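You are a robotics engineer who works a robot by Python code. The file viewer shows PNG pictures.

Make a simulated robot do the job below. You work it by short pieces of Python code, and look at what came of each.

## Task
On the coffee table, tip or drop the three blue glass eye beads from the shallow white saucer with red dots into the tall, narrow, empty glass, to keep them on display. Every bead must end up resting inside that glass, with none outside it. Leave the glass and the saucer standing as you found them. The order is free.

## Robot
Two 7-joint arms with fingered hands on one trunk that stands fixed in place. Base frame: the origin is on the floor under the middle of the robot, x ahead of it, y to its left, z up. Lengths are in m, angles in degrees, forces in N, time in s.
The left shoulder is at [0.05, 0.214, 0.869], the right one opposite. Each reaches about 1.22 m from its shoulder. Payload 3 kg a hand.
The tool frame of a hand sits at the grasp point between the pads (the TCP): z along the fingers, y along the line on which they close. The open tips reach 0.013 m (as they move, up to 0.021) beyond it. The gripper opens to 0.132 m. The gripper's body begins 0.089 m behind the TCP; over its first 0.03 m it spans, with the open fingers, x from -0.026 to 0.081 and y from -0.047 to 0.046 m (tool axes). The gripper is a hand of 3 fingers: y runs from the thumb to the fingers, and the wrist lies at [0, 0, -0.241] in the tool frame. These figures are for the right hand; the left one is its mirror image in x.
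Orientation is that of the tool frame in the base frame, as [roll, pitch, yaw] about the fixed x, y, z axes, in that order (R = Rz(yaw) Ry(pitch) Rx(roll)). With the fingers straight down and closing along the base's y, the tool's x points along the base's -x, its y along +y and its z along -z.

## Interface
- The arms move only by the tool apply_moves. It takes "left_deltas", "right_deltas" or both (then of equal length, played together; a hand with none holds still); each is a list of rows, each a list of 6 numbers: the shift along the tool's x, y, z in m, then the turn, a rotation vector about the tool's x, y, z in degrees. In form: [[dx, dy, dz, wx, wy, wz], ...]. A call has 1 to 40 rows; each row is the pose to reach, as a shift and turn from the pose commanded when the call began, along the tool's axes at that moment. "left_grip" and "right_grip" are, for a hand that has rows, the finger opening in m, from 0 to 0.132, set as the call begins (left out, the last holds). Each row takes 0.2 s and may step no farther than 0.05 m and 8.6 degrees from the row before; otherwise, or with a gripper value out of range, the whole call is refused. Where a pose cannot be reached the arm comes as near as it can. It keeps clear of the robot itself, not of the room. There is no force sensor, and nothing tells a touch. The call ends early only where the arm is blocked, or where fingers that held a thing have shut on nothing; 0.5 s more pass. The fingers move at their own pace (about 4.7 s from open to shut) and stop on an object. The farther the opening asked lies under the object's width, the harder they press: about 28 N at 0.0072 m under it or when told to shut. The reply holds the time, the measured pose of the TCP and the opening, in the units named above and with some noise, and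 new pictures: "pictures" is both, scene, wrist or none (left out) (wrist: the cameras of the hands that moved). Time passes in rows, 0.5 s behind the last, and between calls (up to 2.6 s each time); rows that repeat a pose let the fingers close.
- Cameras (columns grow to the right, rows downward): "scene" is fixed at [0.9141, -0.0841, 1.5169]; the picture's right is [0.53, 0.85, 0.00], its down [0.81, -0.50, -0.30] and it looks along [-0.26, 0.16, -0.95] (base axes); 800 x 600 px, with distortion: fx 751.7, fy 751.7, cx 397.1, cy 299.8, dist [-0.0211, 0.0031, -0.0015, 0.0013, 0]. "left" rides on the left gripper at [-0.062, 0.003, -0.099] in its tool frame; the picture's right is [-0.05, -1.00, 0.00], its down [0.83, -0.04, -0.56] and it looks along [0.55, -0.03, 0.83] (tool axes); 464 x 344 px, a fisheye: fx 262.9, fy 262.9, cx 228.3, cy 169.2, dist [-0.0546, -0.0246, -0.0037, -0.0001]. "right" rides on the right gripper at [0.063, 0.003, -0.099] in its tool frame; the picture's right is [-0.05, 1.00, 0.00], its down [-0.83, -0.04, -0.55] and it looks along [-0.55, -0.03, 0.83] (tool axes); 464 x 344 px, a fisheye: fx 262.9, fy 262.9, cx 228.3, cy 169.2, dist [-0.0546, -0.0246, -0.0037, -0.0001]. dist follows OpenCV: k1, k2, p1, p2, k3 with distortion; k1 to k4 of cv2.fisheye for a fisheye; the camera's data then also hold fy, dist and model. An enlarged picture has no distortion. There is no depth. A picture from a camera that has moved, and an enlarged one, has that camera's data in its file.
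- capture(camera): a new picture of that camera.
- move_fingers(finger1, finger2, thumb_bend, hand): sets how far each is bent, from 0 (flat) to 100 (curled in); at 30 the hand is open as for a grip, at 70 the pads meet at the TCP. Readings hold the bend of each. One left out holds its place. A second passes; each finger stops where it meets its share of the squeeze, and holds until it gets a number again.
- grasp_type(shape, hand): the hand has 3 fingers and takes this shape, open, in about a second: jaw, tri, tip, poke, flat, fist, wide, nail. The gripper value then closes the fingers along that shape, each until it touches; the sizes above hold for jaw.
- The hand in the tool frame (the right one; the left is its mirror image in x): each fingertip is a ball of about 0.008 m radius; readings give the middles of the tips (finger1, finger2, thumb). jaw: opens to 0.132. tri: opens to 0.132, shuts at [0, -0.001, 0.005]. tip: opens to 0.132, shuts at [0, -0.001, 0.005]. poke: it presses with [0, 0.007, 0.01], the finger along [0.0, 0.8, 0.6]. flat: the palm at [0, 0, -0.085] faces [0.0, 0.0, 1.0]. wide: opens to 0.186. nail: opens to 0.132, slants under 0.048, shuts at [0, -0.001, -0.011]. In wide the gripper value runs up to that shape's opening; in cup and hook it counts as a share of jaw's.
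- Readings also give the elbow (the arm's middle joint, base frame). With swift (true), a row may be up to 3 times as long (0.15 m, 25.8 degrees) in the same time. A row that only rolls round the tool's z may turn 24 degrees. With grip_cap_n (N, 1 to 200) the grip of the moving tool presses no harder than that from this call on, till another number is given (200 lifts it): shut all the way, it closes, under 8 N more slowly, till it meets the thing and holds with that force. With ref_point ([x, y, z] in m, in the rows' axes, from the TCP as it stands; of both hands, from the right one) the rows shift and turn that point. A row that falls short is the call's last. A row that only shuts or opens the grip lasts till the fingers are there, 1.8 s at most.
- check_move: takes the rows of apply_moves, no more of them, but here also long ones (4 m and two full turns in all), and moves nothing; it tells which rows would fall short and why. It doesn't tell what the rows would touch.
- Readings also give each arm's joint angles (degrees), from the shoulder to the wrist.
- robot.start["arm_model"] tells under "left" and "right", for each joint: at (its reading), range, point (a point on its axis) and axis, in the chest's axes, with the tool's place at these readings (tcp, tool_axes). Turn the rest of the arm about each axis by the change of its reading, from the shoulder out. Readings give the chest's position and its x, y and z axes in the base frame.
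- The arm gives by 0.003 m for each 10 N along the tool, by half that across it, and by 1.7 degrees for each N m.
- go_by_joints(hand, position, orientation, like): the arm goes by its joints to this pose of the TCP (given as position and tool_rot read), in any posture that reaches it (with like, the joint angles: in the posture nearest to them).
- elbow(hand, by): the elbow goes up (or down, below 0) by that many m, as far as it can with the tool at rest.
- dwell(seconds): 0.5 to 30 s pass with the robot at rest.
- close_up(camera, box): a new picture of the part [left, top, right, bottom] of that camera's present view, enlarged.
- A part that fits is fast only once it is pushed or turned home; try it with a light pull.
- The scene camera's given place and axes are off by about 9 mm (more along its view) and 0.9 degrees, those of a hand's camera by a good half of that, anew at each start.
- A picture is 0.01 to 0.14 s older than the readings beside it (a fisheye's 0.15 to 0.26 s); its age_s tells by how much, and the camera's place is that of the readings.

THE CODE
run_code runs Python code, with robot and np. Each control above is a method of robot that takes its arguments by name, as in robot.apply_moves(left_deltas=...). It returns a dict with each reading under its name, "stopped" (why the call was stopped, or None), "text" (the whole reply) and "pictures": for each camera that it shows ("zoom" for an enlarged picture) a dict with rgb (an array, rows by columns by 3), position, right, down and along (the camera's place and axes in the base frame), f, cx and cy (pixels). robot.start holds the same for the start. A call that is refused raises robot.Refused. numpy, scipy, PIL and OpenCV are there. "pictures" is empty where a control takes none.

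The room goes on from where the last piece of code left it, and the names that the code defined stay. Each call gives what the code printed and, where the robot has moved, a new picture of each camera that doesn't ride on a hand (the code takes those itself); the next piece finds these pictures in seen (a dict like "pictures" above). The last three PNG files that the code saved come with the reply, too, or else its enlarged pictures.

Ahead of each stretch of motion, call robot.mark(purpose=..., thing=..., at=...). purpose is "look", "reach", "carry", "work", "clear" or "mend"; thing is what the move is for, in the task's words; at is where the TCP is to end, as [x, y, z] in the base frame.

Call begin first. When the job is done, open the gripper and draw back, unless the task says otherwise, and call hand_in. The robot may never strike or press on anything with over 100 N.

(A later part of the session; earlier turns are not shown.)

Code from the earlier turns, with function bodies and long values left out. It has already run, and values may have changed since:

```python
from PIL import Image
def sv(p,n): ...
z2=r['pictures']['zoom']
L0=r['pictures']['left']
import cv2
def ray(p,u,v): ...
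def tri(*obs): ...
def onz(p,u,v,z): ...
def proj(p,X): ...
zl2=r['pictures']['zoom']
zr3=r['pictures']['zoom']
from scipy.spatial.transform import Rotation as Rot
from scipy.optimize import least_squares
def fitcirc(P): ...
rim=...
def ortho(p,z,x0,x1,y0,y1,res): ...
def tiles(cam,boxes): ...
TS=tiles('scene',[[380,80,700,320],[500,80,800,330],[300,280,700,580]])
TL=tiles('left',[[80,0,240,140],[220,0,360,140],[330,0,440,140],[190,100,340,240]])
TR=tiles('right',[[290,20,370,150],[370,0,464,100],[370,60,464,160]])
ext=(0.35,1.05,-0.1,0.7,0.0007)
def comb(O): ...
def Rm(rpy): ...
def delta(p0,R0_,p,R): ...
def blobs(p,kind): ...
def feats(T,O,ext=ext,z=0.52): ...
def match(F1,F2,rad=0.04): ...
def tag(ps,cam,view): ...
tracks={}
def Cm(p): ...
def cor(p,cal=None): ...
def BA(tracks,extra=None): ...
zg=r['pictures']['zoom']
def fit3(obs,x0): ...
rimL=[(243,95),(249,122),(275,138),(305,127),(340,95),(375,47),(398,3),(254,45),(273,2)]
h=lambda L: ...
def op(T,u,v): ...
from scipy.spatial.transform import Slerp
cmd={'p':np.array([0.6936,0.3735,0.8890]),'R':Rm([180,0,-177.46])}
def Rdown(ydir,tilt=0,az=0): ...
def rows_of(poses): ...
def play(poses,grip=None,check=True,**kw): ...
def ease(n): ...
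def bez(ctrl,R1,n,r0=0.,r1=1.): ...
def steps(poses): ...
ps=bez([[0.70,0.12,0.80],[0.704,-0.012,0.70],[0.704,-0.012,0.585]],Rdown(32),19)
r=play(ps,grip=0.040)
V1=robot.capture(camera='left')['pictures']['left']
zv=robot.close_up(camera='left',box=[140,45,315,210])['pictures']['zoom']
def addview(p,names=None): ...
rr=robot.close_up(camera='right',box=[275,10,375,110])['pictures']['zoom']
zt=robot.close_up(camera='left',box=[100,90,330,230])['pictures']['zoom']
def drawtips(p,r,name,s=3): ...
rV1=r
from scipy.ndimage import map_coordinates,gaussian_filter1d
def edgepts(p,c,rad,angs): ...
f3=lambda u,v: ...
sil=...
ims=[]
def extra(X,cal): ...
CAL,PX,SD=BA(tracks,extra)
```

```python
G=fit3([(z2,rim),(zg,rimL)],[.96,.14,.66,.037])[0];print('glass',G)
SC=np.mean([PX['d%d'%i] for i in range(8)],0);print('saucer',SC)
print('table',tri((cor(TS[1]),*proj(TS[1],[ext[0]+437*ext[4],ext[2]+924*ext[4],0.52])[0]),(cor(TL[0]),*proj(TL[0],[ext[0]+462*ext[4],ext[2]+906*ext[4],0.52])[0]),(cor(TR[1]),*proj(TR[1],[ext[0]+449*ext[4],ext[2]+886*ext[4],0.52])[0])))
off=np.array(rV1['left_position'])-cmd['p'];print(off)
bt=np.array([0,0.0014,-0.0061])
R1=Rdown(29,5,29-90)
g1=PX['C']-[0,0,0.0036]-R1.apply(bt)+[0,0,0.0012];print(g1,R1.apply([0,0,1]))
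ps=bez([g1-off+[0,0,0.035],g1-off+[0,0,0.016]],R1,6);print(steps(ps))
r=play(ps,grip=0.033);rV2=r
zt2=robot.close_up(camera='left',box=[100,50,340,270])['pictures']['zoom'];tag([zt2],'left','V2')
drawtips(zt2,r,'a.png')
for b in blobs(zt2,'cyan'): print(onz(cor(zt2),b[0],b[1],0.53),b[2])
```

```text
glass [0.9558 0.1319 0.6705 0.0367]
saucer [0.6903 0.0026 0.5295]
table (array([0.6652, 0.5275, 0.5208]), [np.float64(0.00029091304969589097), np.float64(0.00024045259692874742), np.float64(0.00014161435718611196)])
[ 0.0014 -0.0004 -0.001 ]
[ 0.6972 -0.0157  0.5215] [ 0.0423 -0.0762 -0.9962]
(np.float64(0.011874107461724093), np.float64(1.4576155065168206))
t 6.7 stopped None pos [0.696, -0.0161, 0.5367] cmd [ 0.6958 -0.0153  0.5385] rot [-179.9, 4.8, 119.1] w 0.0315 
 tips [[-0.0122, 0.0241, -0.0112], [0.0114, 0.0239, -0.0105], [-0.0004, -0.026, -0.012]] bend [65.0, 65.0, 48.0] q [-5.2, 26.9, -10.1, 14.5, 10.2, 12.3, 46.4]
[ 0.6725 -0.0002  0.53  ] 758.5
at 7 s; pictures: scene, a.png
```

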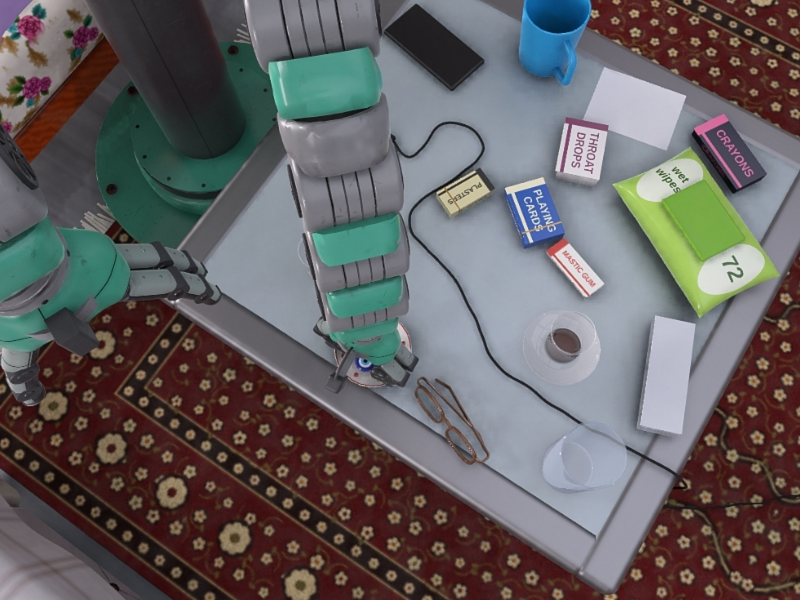

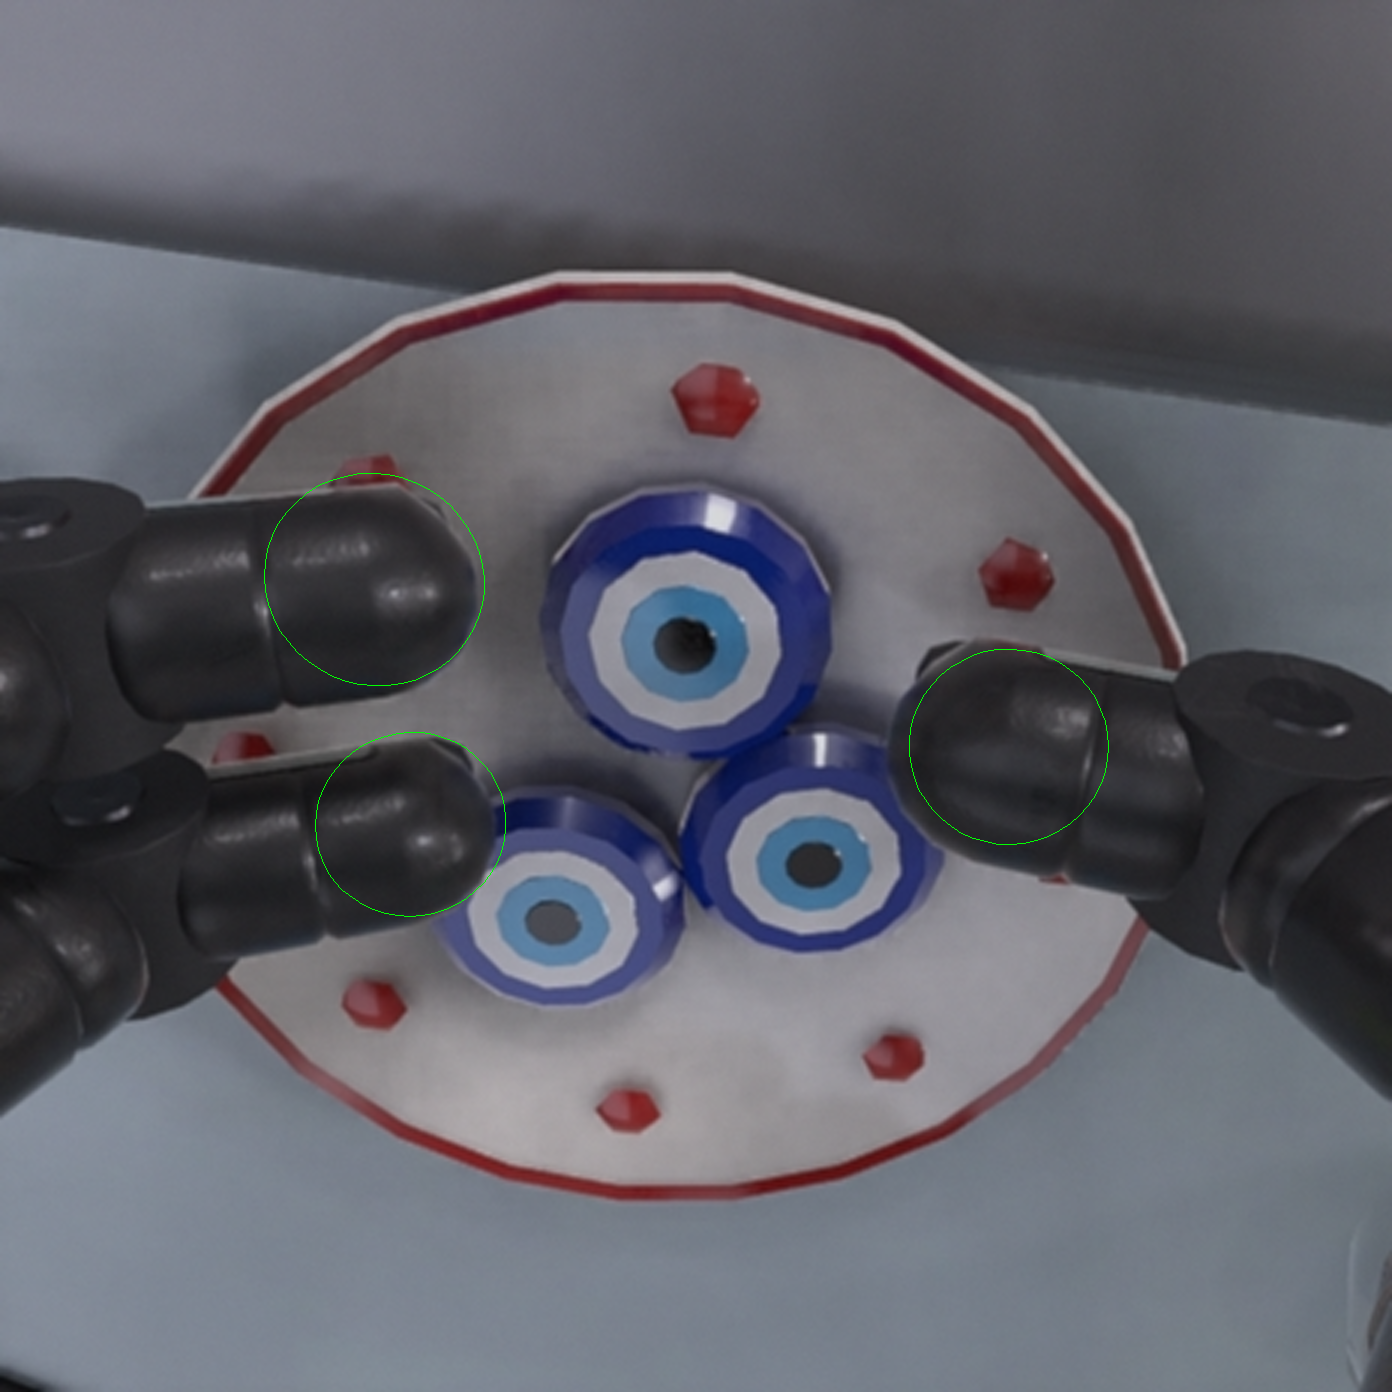

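```python
def blobs2(p,kind):
    im=p['rgb'].astype(float)+1;R_,G_,B_=im[...,0],im[...,1],im[...,2]
    m=((R_/G_>1.5)&(R_/B_>1.35)&(R_>50)) if kind=='red' else ((G_/R_>1.25)&(B_/G_<1.6)&(B_/R_>1.5)&(G_>55))
    cs,_=cv2.findContours(cv2.morphologyEx(m.astype('uint8'),cv2.MORPH_OPEN,np.ones((2,2)) if 0 else np.ones((3,3))),cv2.RETR_LIST if kind=='red' else cv2.RETR_EXTERNAL,cv2.CHAIN_APPROX_NONE);out=[]
    for c in cs:
        a=cv2.contourArea(c)
        if a<40 or a>5000 or a/cv2.contourArea(cv2.convexHull(c))<0.88: continue
        M=cv2.moments(c);out.append((M['m10']/M['m00'],M['m01']/M['m00'],a))
    return out
def shift(p,pts):
    q=cor(p);N=list(pts)
    s=least_squares(lambda t:(proj(q,np.array([PX[n] for n in N])+t)-np.array([pts[n] for n in N])).ravel(),np.zeros(3))
    return s.x,np.abs(s.fun).max()
def assoc(p,names):
    pts={}
    for n in names:
        bl=blobs2(p,'red' if n[0]=='d' else 'cyan');q=proj(cor(p),PX[n])[0];d=[np.hypot(b[0]-q[0],b[1]-q[1]) for b in bl];i=int(np.argmin(d))
        if d[i]<25: pts[n]=bl[i][:2]
    return pts
pts=assoc(zt2,['A','B','C','d4','d2','d5','d3','d1']);print(pts.keys());t,e=shift(zt2,pts);print(t,e)
# tool pose belonging to the picture
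def toolpose(p):
    Rs=Rm(robot.start['left_tool_rot']);Mc=Rs.inv().as_matrix()@Cm(L0);pc=Rs.inv().apply(L0['position']-robot.start['left_position'])
    R=Rot.from_matrix(Cm(p)@Mc.T);return p['position']-R.apply(pc),R
for p,rd in ((zt,rV1),(zt2,rV2)):
    pp,RR=toolpose(p);print(pp,RR.as_euler('xyz',degrees=True),rd['left_position'],rd['left_tool_rot'])
print(robot.capture(camera='left')['text'][:330])
for n in 'ABC': print(n,RR.inv().apply(PX[n]+t-[0,0,0.0036]-pp))
```

```text
dict_keys(['A', 'B', 'C', 'd4', 'd2', 'd5', 'd3', 'd1'])
[-0.0014 -0.0006  0.0012] 0.2787327637039425
[ 0.7057 -0.0115  0.5839] [-179.9343   -0.1556  121.995 ] [0.7054, -0.0124, 0.584] [-179.9, -0.1, 122.2]
[ 0.6966 -0.015   0.5365] [-179.8611    4.8631  118.9375] [0.696, -0.0161, 0.5367] [-179.9, 4.8, 119.1]
taken
A [ 0.0244 -0.0138  0.0068]
B [0.0331 0.0131 0.006 ]
C [0.0006 0.0001 0.0089]
at 7 s; pictures: none, as the robot has not moved
```

```python
tgt=cmd['p']+cmd['R'].apply([0.0012,-0.0002,0.0143])
r=play(bez([tgt],R1,4));rV3=r
def look(r,names,view,fn='a.png'):
    z=robot.close_up(camera='left',box=[100,50,340,270])['pictures']['zoom'];tag([z],'left',view)
    Image.fromarray(z['rgb']).resize((928,928),Image.LANCZOS).save(fn)
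    pts=assoc(z,names);t,e=shift(z,pts);print(list(pts),t,e)
    Rr=Rm(r['left_tool_rot']);out={}
    for n in 'ABC':
        if n in names: out[n]=Rr.inv().apply(PX[n]+t-[0,0,0.0036]-np.array(r['left_position']));print(n,out[n])
    return z,out
z3_,o=look(r,['A','B','C','d4','d2','d5','d3','d1','d6'],'V3')
```

```text
t 7.9 stopped None pos [0.697, -0.0151, 0.5269] cmd [ 0.6956 -0.0154  0.5242] rot [-179.6, 5.0, 119.2] w 0.0318 
 tips [[-0.0122, 0.0241, -0.0112], [0.0114, 0.0239, -0.0105], [-0.0002, -0.0265, -0.013]] bend [65.0, 65.0, 47.0] q [-5.1, 27.4, -9.9, 14.2, 9.7, 12.3, 46.4]
['A', 'B', 'C', 'd4', 'd2', 'd5', 'd3', 'd1'] [-0.0012 -0.0017  0.0039] 1.5010234132955702
A [ 0.0226 -0.0145 -0.0053]
B [ 0.0312  0.0125 -0.0062]
C [-0.0012 -0.0006 -0.0033]
at 8 s; pictures: scene, a.png
```

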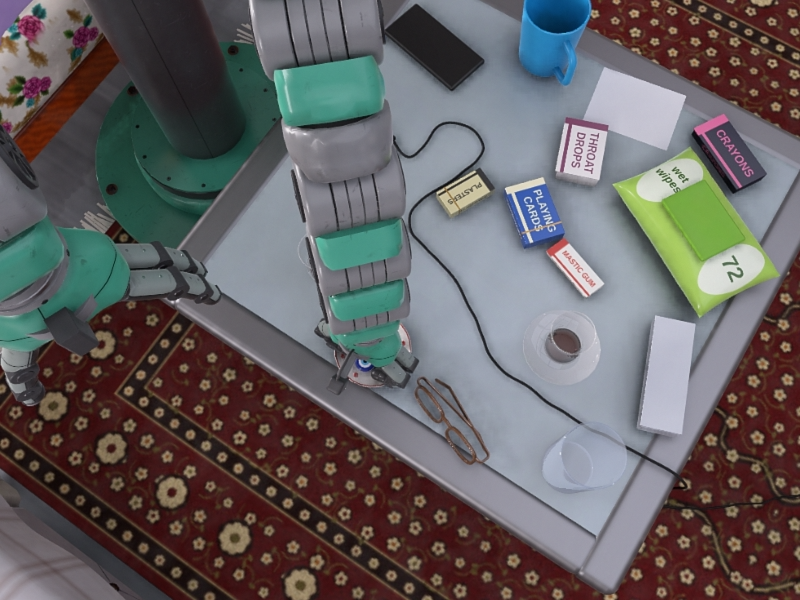

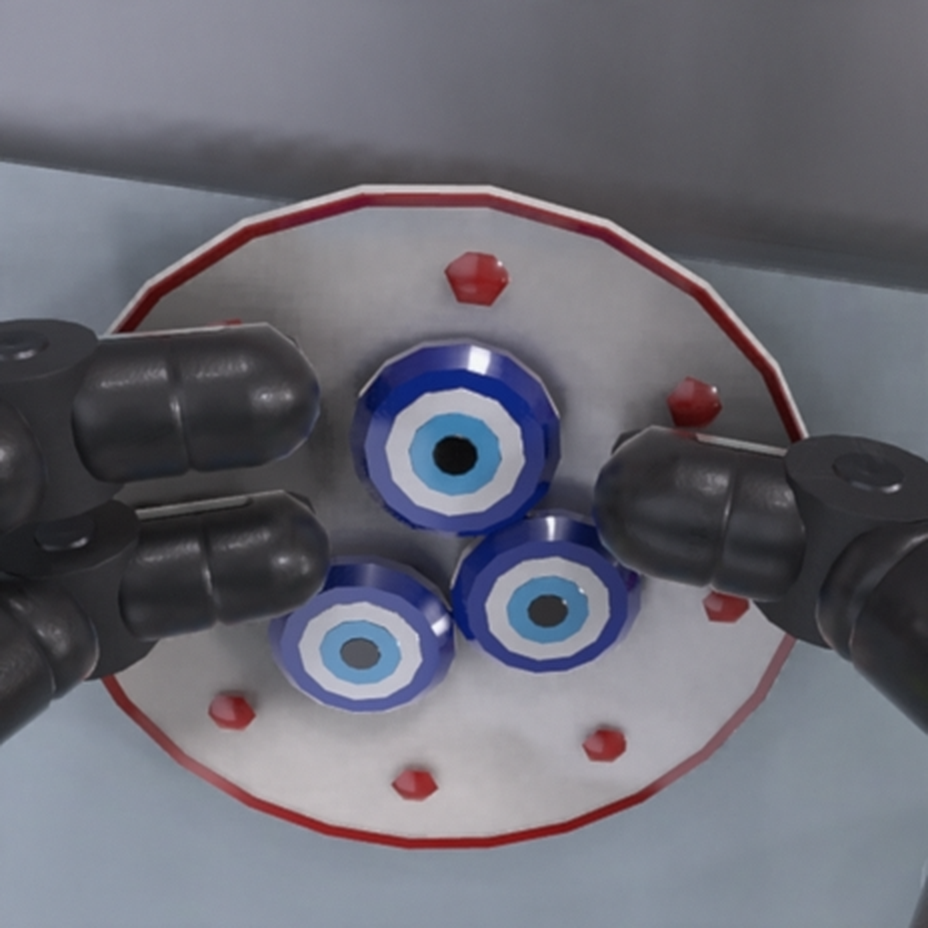

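```python
def pnp(p,pts):
    q=cor(p);N=list(pts);P=np.array([PX[n] for n in N])-SC
    s=least_squares(lambda t:(proj(q,Rot.from_rotvec(t[3:]).apply(P)+SC+t[:3])-np.array([pts[n] for n in N])).ravel(),np.zeros(6))
    return s.x,np.abs(s.fun).max()
for p,rd in ((zt2,rV2),(z3_,rV3)):
    x,e=pnp(p,assoc(p,['A','B','C','d4','d5','d3','d1']));print(x[:3],np.degrees(x[3:]),e)
    for tp in rd['left_fingertips']:
        X=Rot.from_rotvec(x[3:]).inv().apply(np.array(rd['left_position'])+Rm(rd['left_tool_rot']).apply(tp)-SC-x[:3])
        print('  tip r',np.hypot(*X[:2]).round(4),'z rel bead top',(X[2]+SC[2]-0.53).round(4),[np.hypot(*(X+SC-PX[n])[:2]).round(4) for n in 'ABC'])
rr=robot.close_up(camera='right',box=[294,35,342,83])['pictures']['zoom'];Image.fromarray(rr['rgb']).resize((928,928),Image.LANCZOS).save('b.png')
print(blobs(rr,'red'),blobs(zr3,'red'),sep='\n')
ss=robot.close_up(camera='scene',box=[310,290,440,410])['pictures']['zoom'];sv(ss,'c.png')
```

```text
[-0.0014 -0.0006  0.0013] [-0.0879 -0.112  -0.022 ] 0.2219793472095546
  tip r 0.0373 z rel bead top 0.0174 [np.float64(0.0513), np.float64(0.0454), np.float64(0.0258)]
  tip r 0.0224 z rel bead top 0.0148 [np.float64(0.0386), np.float64(0.023), np.float64(0.0256)]
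  tip r 0.0341 z rel bead top 0.0174 [np.float64(0.0273), np.float64(0.0517), np.float64(0.0271)]
[-0.0014 -0.0014  0.0033] [ 0.9402 -0.1876  0.2226] 0.25411380943415907
  tip r 0.0374 z rel bead top 0.0058 [np.float64(0.0518), np.float64(0.0447), np.float64(0.0269)]
  tip r 0.0239 z rel bead top 0.0027 [np.float64(0.04), np.float64(0.0229), np.float64(0.0277)]
  tip r 0.0321 z rel bead top 0.0073 [np.float64(0.0252), np.float64(0.0496), np.float64(0.0258)]
[(82.41988459831336, 317.9662671992898, 375.5), (94.33612506979341, 202.63763260748183, 298.5), (298.34652777777774, 103.89930555555556, 480.0)]
[(147.12044105173874, 391.6764206955046, 393.0), (250.0799340749897, 386.49196538936957, 404.5), (83.70854271356784, 317.49664991624786, 398.0), (338.58548447437335, 304.55293677515897, 445.5), (97.5072463768116, 201.14111365369945, 437.0), (361.3001709401709, 186.96239316239314, 487.5), (186.52493980048158, 109.32232542139663, 484.5), (298.77744708994703, 103.10317460317461, 504.0), (225.43803535583126, 245.13940406202167, 97890.5), (226.35826924309424, 244.76352624495289, 104020.0)]
at 8 s; pictures: b.png, c.png
```

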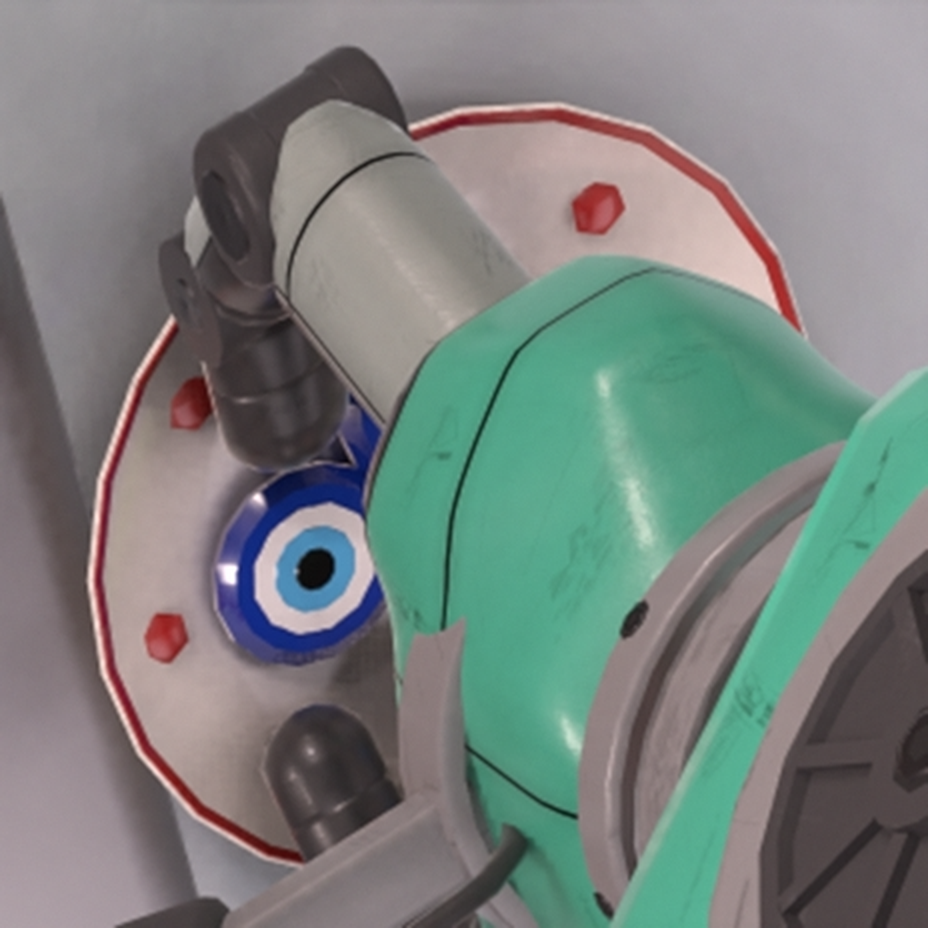

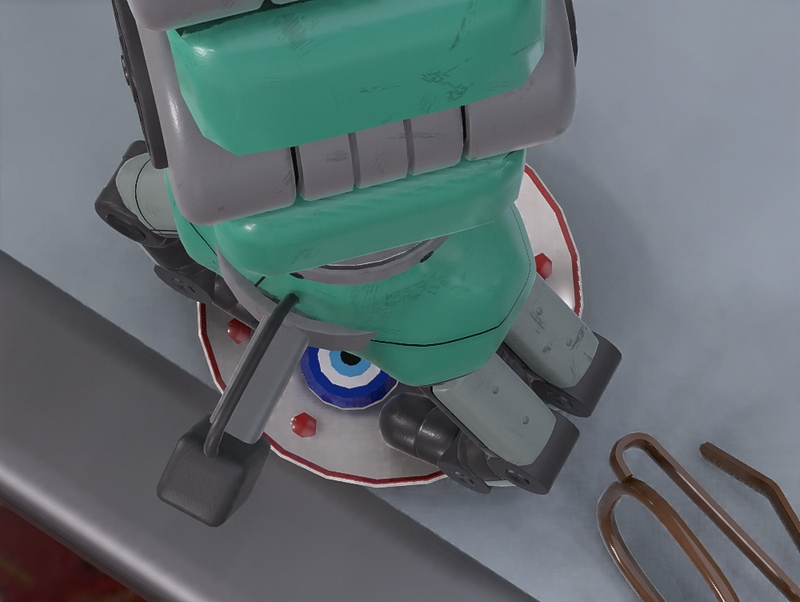

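```python
def tool_ray(p,rd,u,v):
    o,d=ray(cor(p),u,v);Rr=Rm(rd['left_tool_rot']);return Rr.inv().apply(o-rd['left_position']),Rr.inv().apply(d)
for nm,(u,v),xs in (('thumb distal',(1022,473),(-0.009,-0.0105,-0.012)),('thumb mid',(1205,640),(-0.010,-0.012)),('f1 distal',(252,378),(-0.020,-0.0215,-0.023)),('f1 mid',(42,512),(-0.021,-0.023)),('f2 distal',(288,530),(0.003,0.0015)),('thumb nail',(820,440),(-0.004,-0.005,-0.006))):
    o,d=tool_ray(V1,rV1,*f3(u,v))
    print(nm,[o+d*(x-o[0])/d[0] for x in xs])
tag([rr],'right','R0');tag([ss],'scene','S')
Rr=Rm(rV3['left_tool_rot'])
for nm,a,b in (('thumb disc',(cor(z3_),868/2,470/2),(cor(rr),181/2,293/2)),('thumb ball',(cor(z3_),672/2,505/2),(cor(rr),281/2,412/2)),('f1 ball',(cor(z3_),250/2,393/2),(cor(rr),323/2,760/2)),('f1 ball',(cor(z3_),250/2,393/2),(cor(ss),409,423)),('bead',(cor(z3_),455/2,455/2),(cor(rr),316/2,569/2))):
    X,e=tri(a,b);print(nm,X,Rr.inv().apply(X-rV3['left_position']),np.round(e,4))
print('f1 ball',tri((cor(rr),323/2,760/2),(cor(ss),409,423)),'bead',tri((cor(rr),316/2,569/2),(cor(ss),351,355)))
```

```text
thumb distal [array([-0.009 , -0.0491, -0.0165]), array([-0.0105, -0.0477, -0.0191]), array([-0.012 , -0.0462, -0.0217])]
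thumb mid [array([-0.01  , -0.0604, -0.0502]), array([-0.012 , -0.0579, -0.0523])]
f1 distal [array([-0.02  ,  0.0481, -0.0208]), array([-0.0215,  0.046 , -0.024 ]), array([-0.023 ,  0.0439, -0.0273])]
f1 mid [array([-0.021 ,  0.0606, -0.0524]), array([-0.023,  0.057, -0.055])]
f2 distal [array([ 0.003 ,  0.0482, -0.0204]), array([ 0.0015,  0.0469, -0.0223])]
thumb nail [array([-0.004 , -0.0244, -0.0022]), array([-0.005 , -0.0239, -0.004 ]), array([-0.006 , -0.0235, -0.0059])]
thumb disc [ 0.66   -0.0454  0.5481] [-0.0102 -0.0472 -0.0201] [0.0003 0.0003]
thumb ball [ 0.6752 -0.0293  0.5473] [-0.0035 -0.0261 -0.02  ] [0.0004 0.0004]
f1 ball [ 0.7226 -0.0133  0.542 ] [-0.0122  0.0231 -0.0143] [0.0009 0.0009]
f1 ball [ 0.7229 -0.0116  0.5363] [-0.0104  0.0243 -0.0087] [0.0007 0.0007]
bead [ 0.6974 -0.017   0.5367] [-0.0027 -0.0006 -0.0096] [0.0003 0.0003]
f1 ball (array([ 0.7239, -0.0119,  0.5394]), [np.float64(0.0003196834811243472), np.float64(0.00031968348112444115)]) bead (array([ 0.6984, -0.0148,  0.5311]), [np.float64(3.464644086043009e-05), np.float64(3.464644086031082e-05)])
at 8 s; pictures: none, as the robot has not moved
```

```python
def zz(box,fn,g=0.6,cam='left'):
    z=robot.close_up(camera=cam,box=box)['pictures']['zoom'];tag([z],cam,'x')
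    im=(255*(z['rgb']/255.)**g).astype('uint8');Image.fromarray(im).resize((1100,int(1100*im.shape[0]/im.shape[1])),Image.LANCZOS).save(fn);return z
za=zz([205,135,290,220],'a.png');zb=zz([140,115,235,215],'b.png')
im=(255*(zl2['rgb'][195:365,85:295]/255.)**0.55).astype('uint8');Image.fromarray(im).resize((1260,1020),Image.BICUBIC).save('c.png')
```

```text
at 8 s; pictures: a.png, b.png, c.png
```

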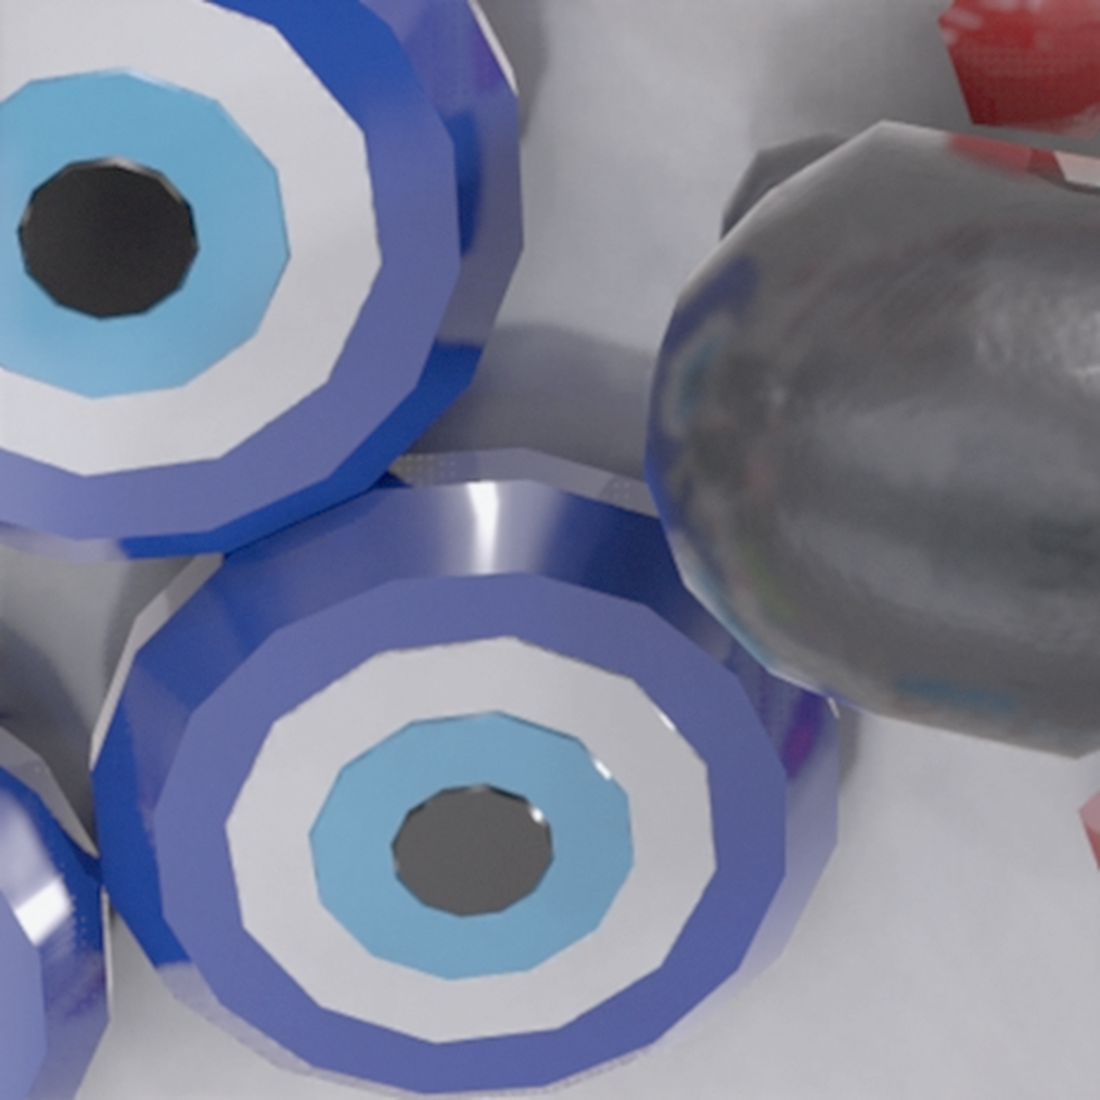

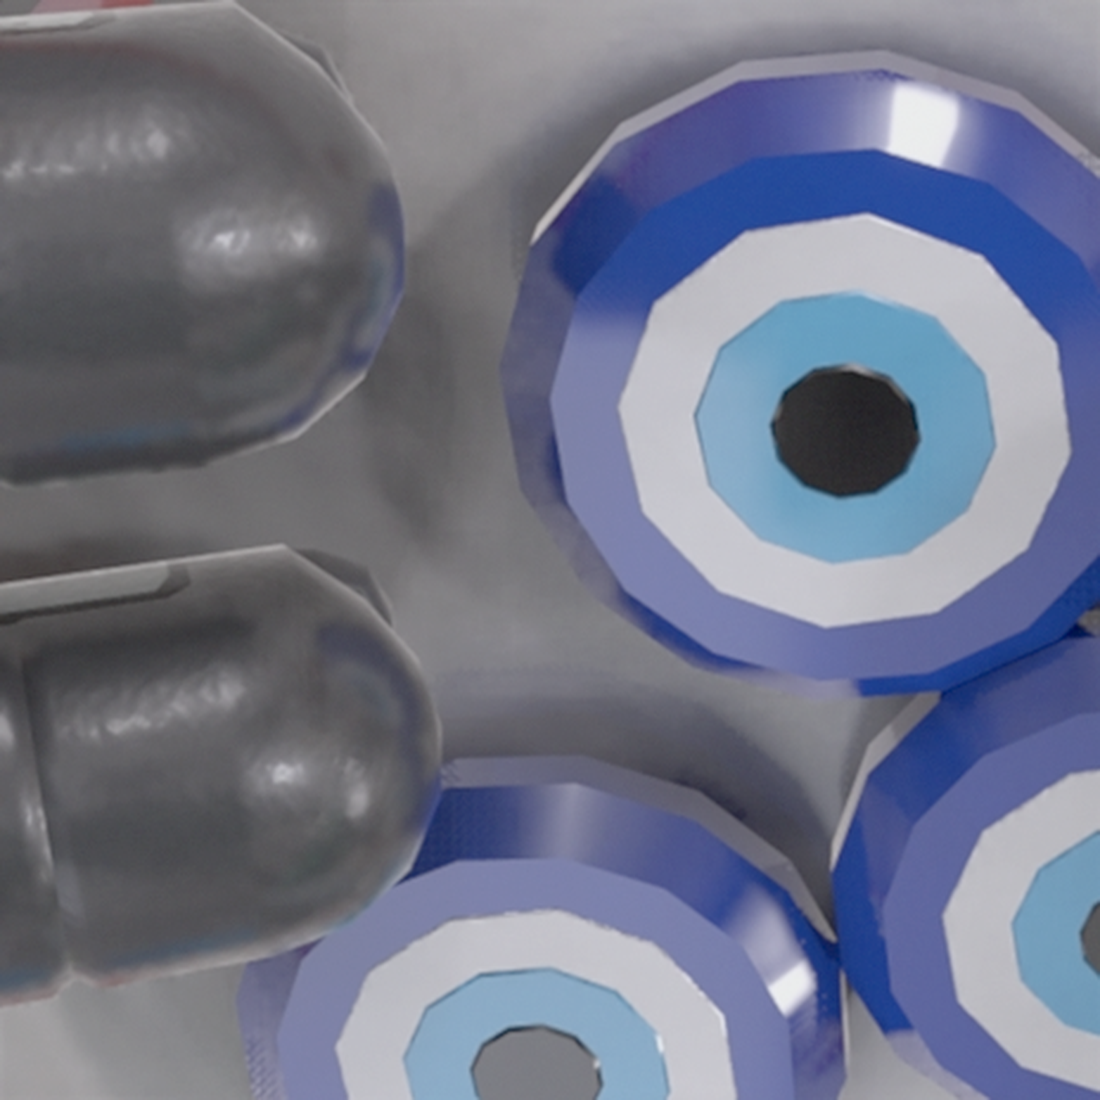

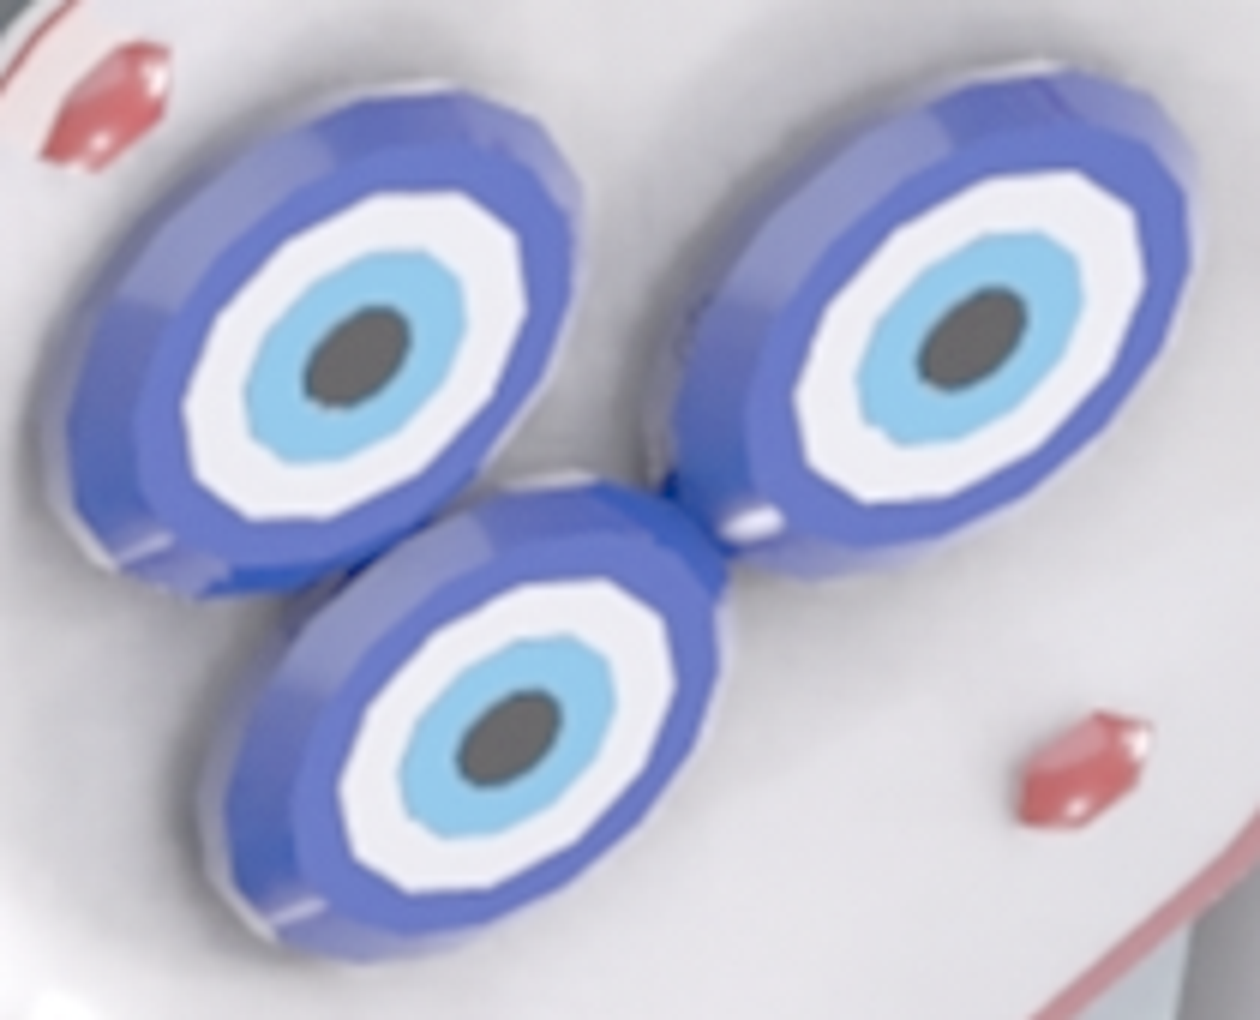

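```python
pA=cmd['p'].copy()
def T(x,y,up): return pA+R1.apply([x,y,0])*[1,1,0]+[0,0,up]
r=play([(T(0.0005,0.0005,0.0042),R1)])
r=play([(T(0.001,0.003,0.0042),R1),(T(0.001,0.0035,0.0035),R1),(T(0.001,0.0035,0.0018),R1)],grip=0.025,grip_cap_n=5);rV4=r
def state(rd,names,beads,fn='a.png'):
    p=robot.close_up(camera='left',box=[100,50,340,270])['pictures']['zoom'];tag([p],'left','x')
    Image.fromarray((255*(p['rgb']/255.)**0.8).astype('uint8')).resize((928,928),Image.LANCZOS).save(fn)
    pts=assoc(p,names)
    if len(pts)>=4: x,e=pnp(p,pts)
    else: x,e=shift(p,pts);x=np.r_[x,0,0,0]
    print(list(pts),x[:3],np.degrees(x[3:]),e)
    Ri=Rot.from_rotvec(x[3:]).inv();Rr=Rm(rd['left_tool_rot']);P=np.array(rd['left_position'])
    for tp in rd['left_fingertips']:
        X=Ri.apply(P+Rr.apply(tp)-SC-x[:3]);print('  tip r',np.hypot(*X[:2]).round(4),'over floor',(X[2]+SC[2]-0.5227).round(4))
    for b in blobs2(p,'cyan'):
        o,d=ray(cor(p),*b[:2]);o=Ri.apply(o-SC-x[:3]);d=Ri.apply(d);X=o+d*(0.0005-o[2])/d[2]
        print('  bead rel saucer',X[:2],'tool',Rr.inv().apply(Ri.inv().apply(X-[0,0,0.0038])+SC+x[:3]-P),b[2])
    return p
p4=state(r,['d4','d5','d3','d1'],'ABC')
```

```text
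t 8.4 stopped None pos [0.696, -0.0164, 0.5279] cmd [ 0.6958 -0.0147  0.5284] rot [-179.6, 5.0, 119.2] w 0.0326 
 tips [[-0.0122, 0.0241, -0.0112], [0.0113, 0.0249, -0.01], [-0.0001, -0.0247, -0.0119]] bend [65.0, 64.0, 49.0] q [-5.2, 27.3, -9.9, 14.3, 9.8, 12.3, 46.4]
t 9.5 stopped None pos [0.6986, -0.0131, 0.5266] cmd [ 0.6982 -0.0128  0.526 ] rot [-179.8, 4.9, 119.0] w 0.0264 
 tips [[-0.0116, 0.0197, -0.0112], [0.012, 0.0204, -0.0124], [0.0, -0.0201, -0.0137]] bend [68.0, 68.0, 52.0] q [-5.1, 27.5, -9.8, 14.2, 9.4, 12.4, 46.4]
['d4', 'd5', 'd3', 'd1'] [-0.0017 -0.0009  0.0004] [ 0.0818 -0.1429  0.4909] 0.1377757646620239
  tip r 0.0354 over floor 0.0156
  tip r 0.0225 over floor 0.0147
  tip r 0.0248 over floor 0.0173
  bead rel saucer [0.0034 0.0178] tool [ 0.0317  0.0099 -0.0027] 870.5
  bead rel saucer [-0.016  -0.0029] tool [ 0.0227 -0.0169 -0.0018] 980.0
  bead rel saucer [ 0.0078 -0.0171] tool [-0.0011 -0.0028  0.0002] 1390.5
at 9 s; pictures: scene, a.png
```

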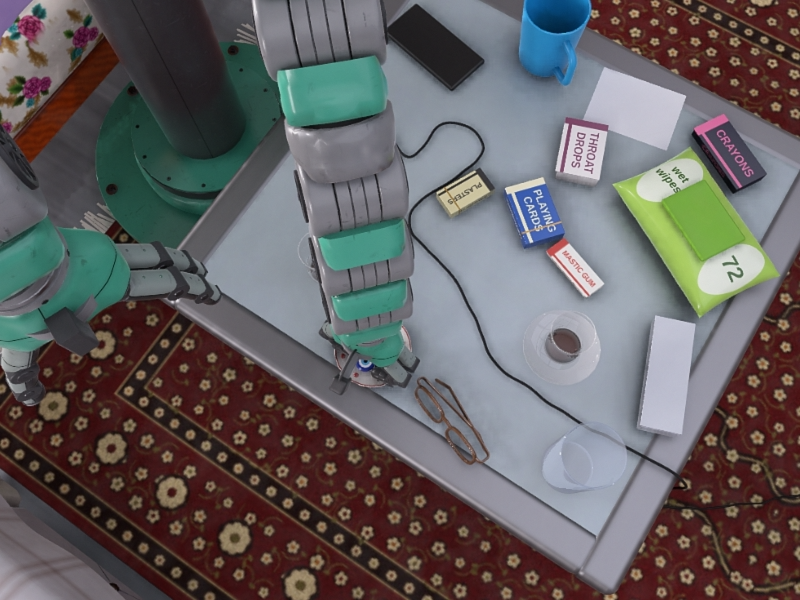

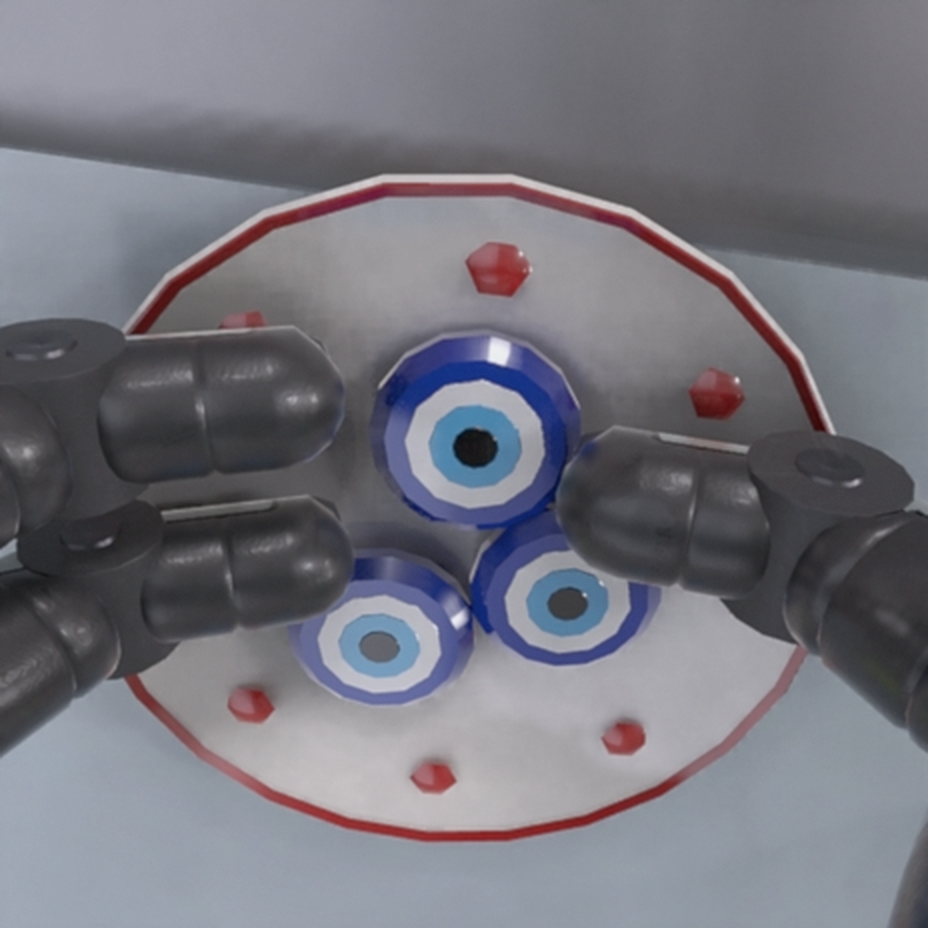

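```python
za4=zz([205,125,290,210],'a.png');zr4=zz([298,45,328,75],'b.png',cam='right');zs4=zz([335,335,395,390],'c.png',cam='scene')
for p in (zt,zt2,z3_,p4): print(toolpose(p)[0])
for p in (zt2,z3_,p4):
    print(shift(p,assoc(p,['d4','d5','d3','d1'])),shift(p,assoc(p,['A','B','C'])))
```

```text
[ 0.7057 -0.0115  0.5839]
[ 0.6966 -0.015   0.5365]
[ 0.6964 -0.015   0.5284]
[ 0.6978 -0.012   0.5253]
(array([-0.0014, -0.0006,  0.0012]), np.float64(0.15614679763906736)) (array([-0.0013, -0.0007,  0.0014]), np.float64(0.2508060570461055))
(array([-0.0013, -0.0017,  0.004 ]), np.float64(1.093660206152947)) (array([-0.0012, -0.0018,  0.004 ]), np.float64(0.5850845899481669))
(array([-0.0017, -0.0009,  0.0004]), np.float64(1.7018227163349877)) (array([-0.0016, -0.001 ,  0.0004]), np.float64(0.5170366774848958))
at 9 s; pictures: a.png, b.png, c.png
```

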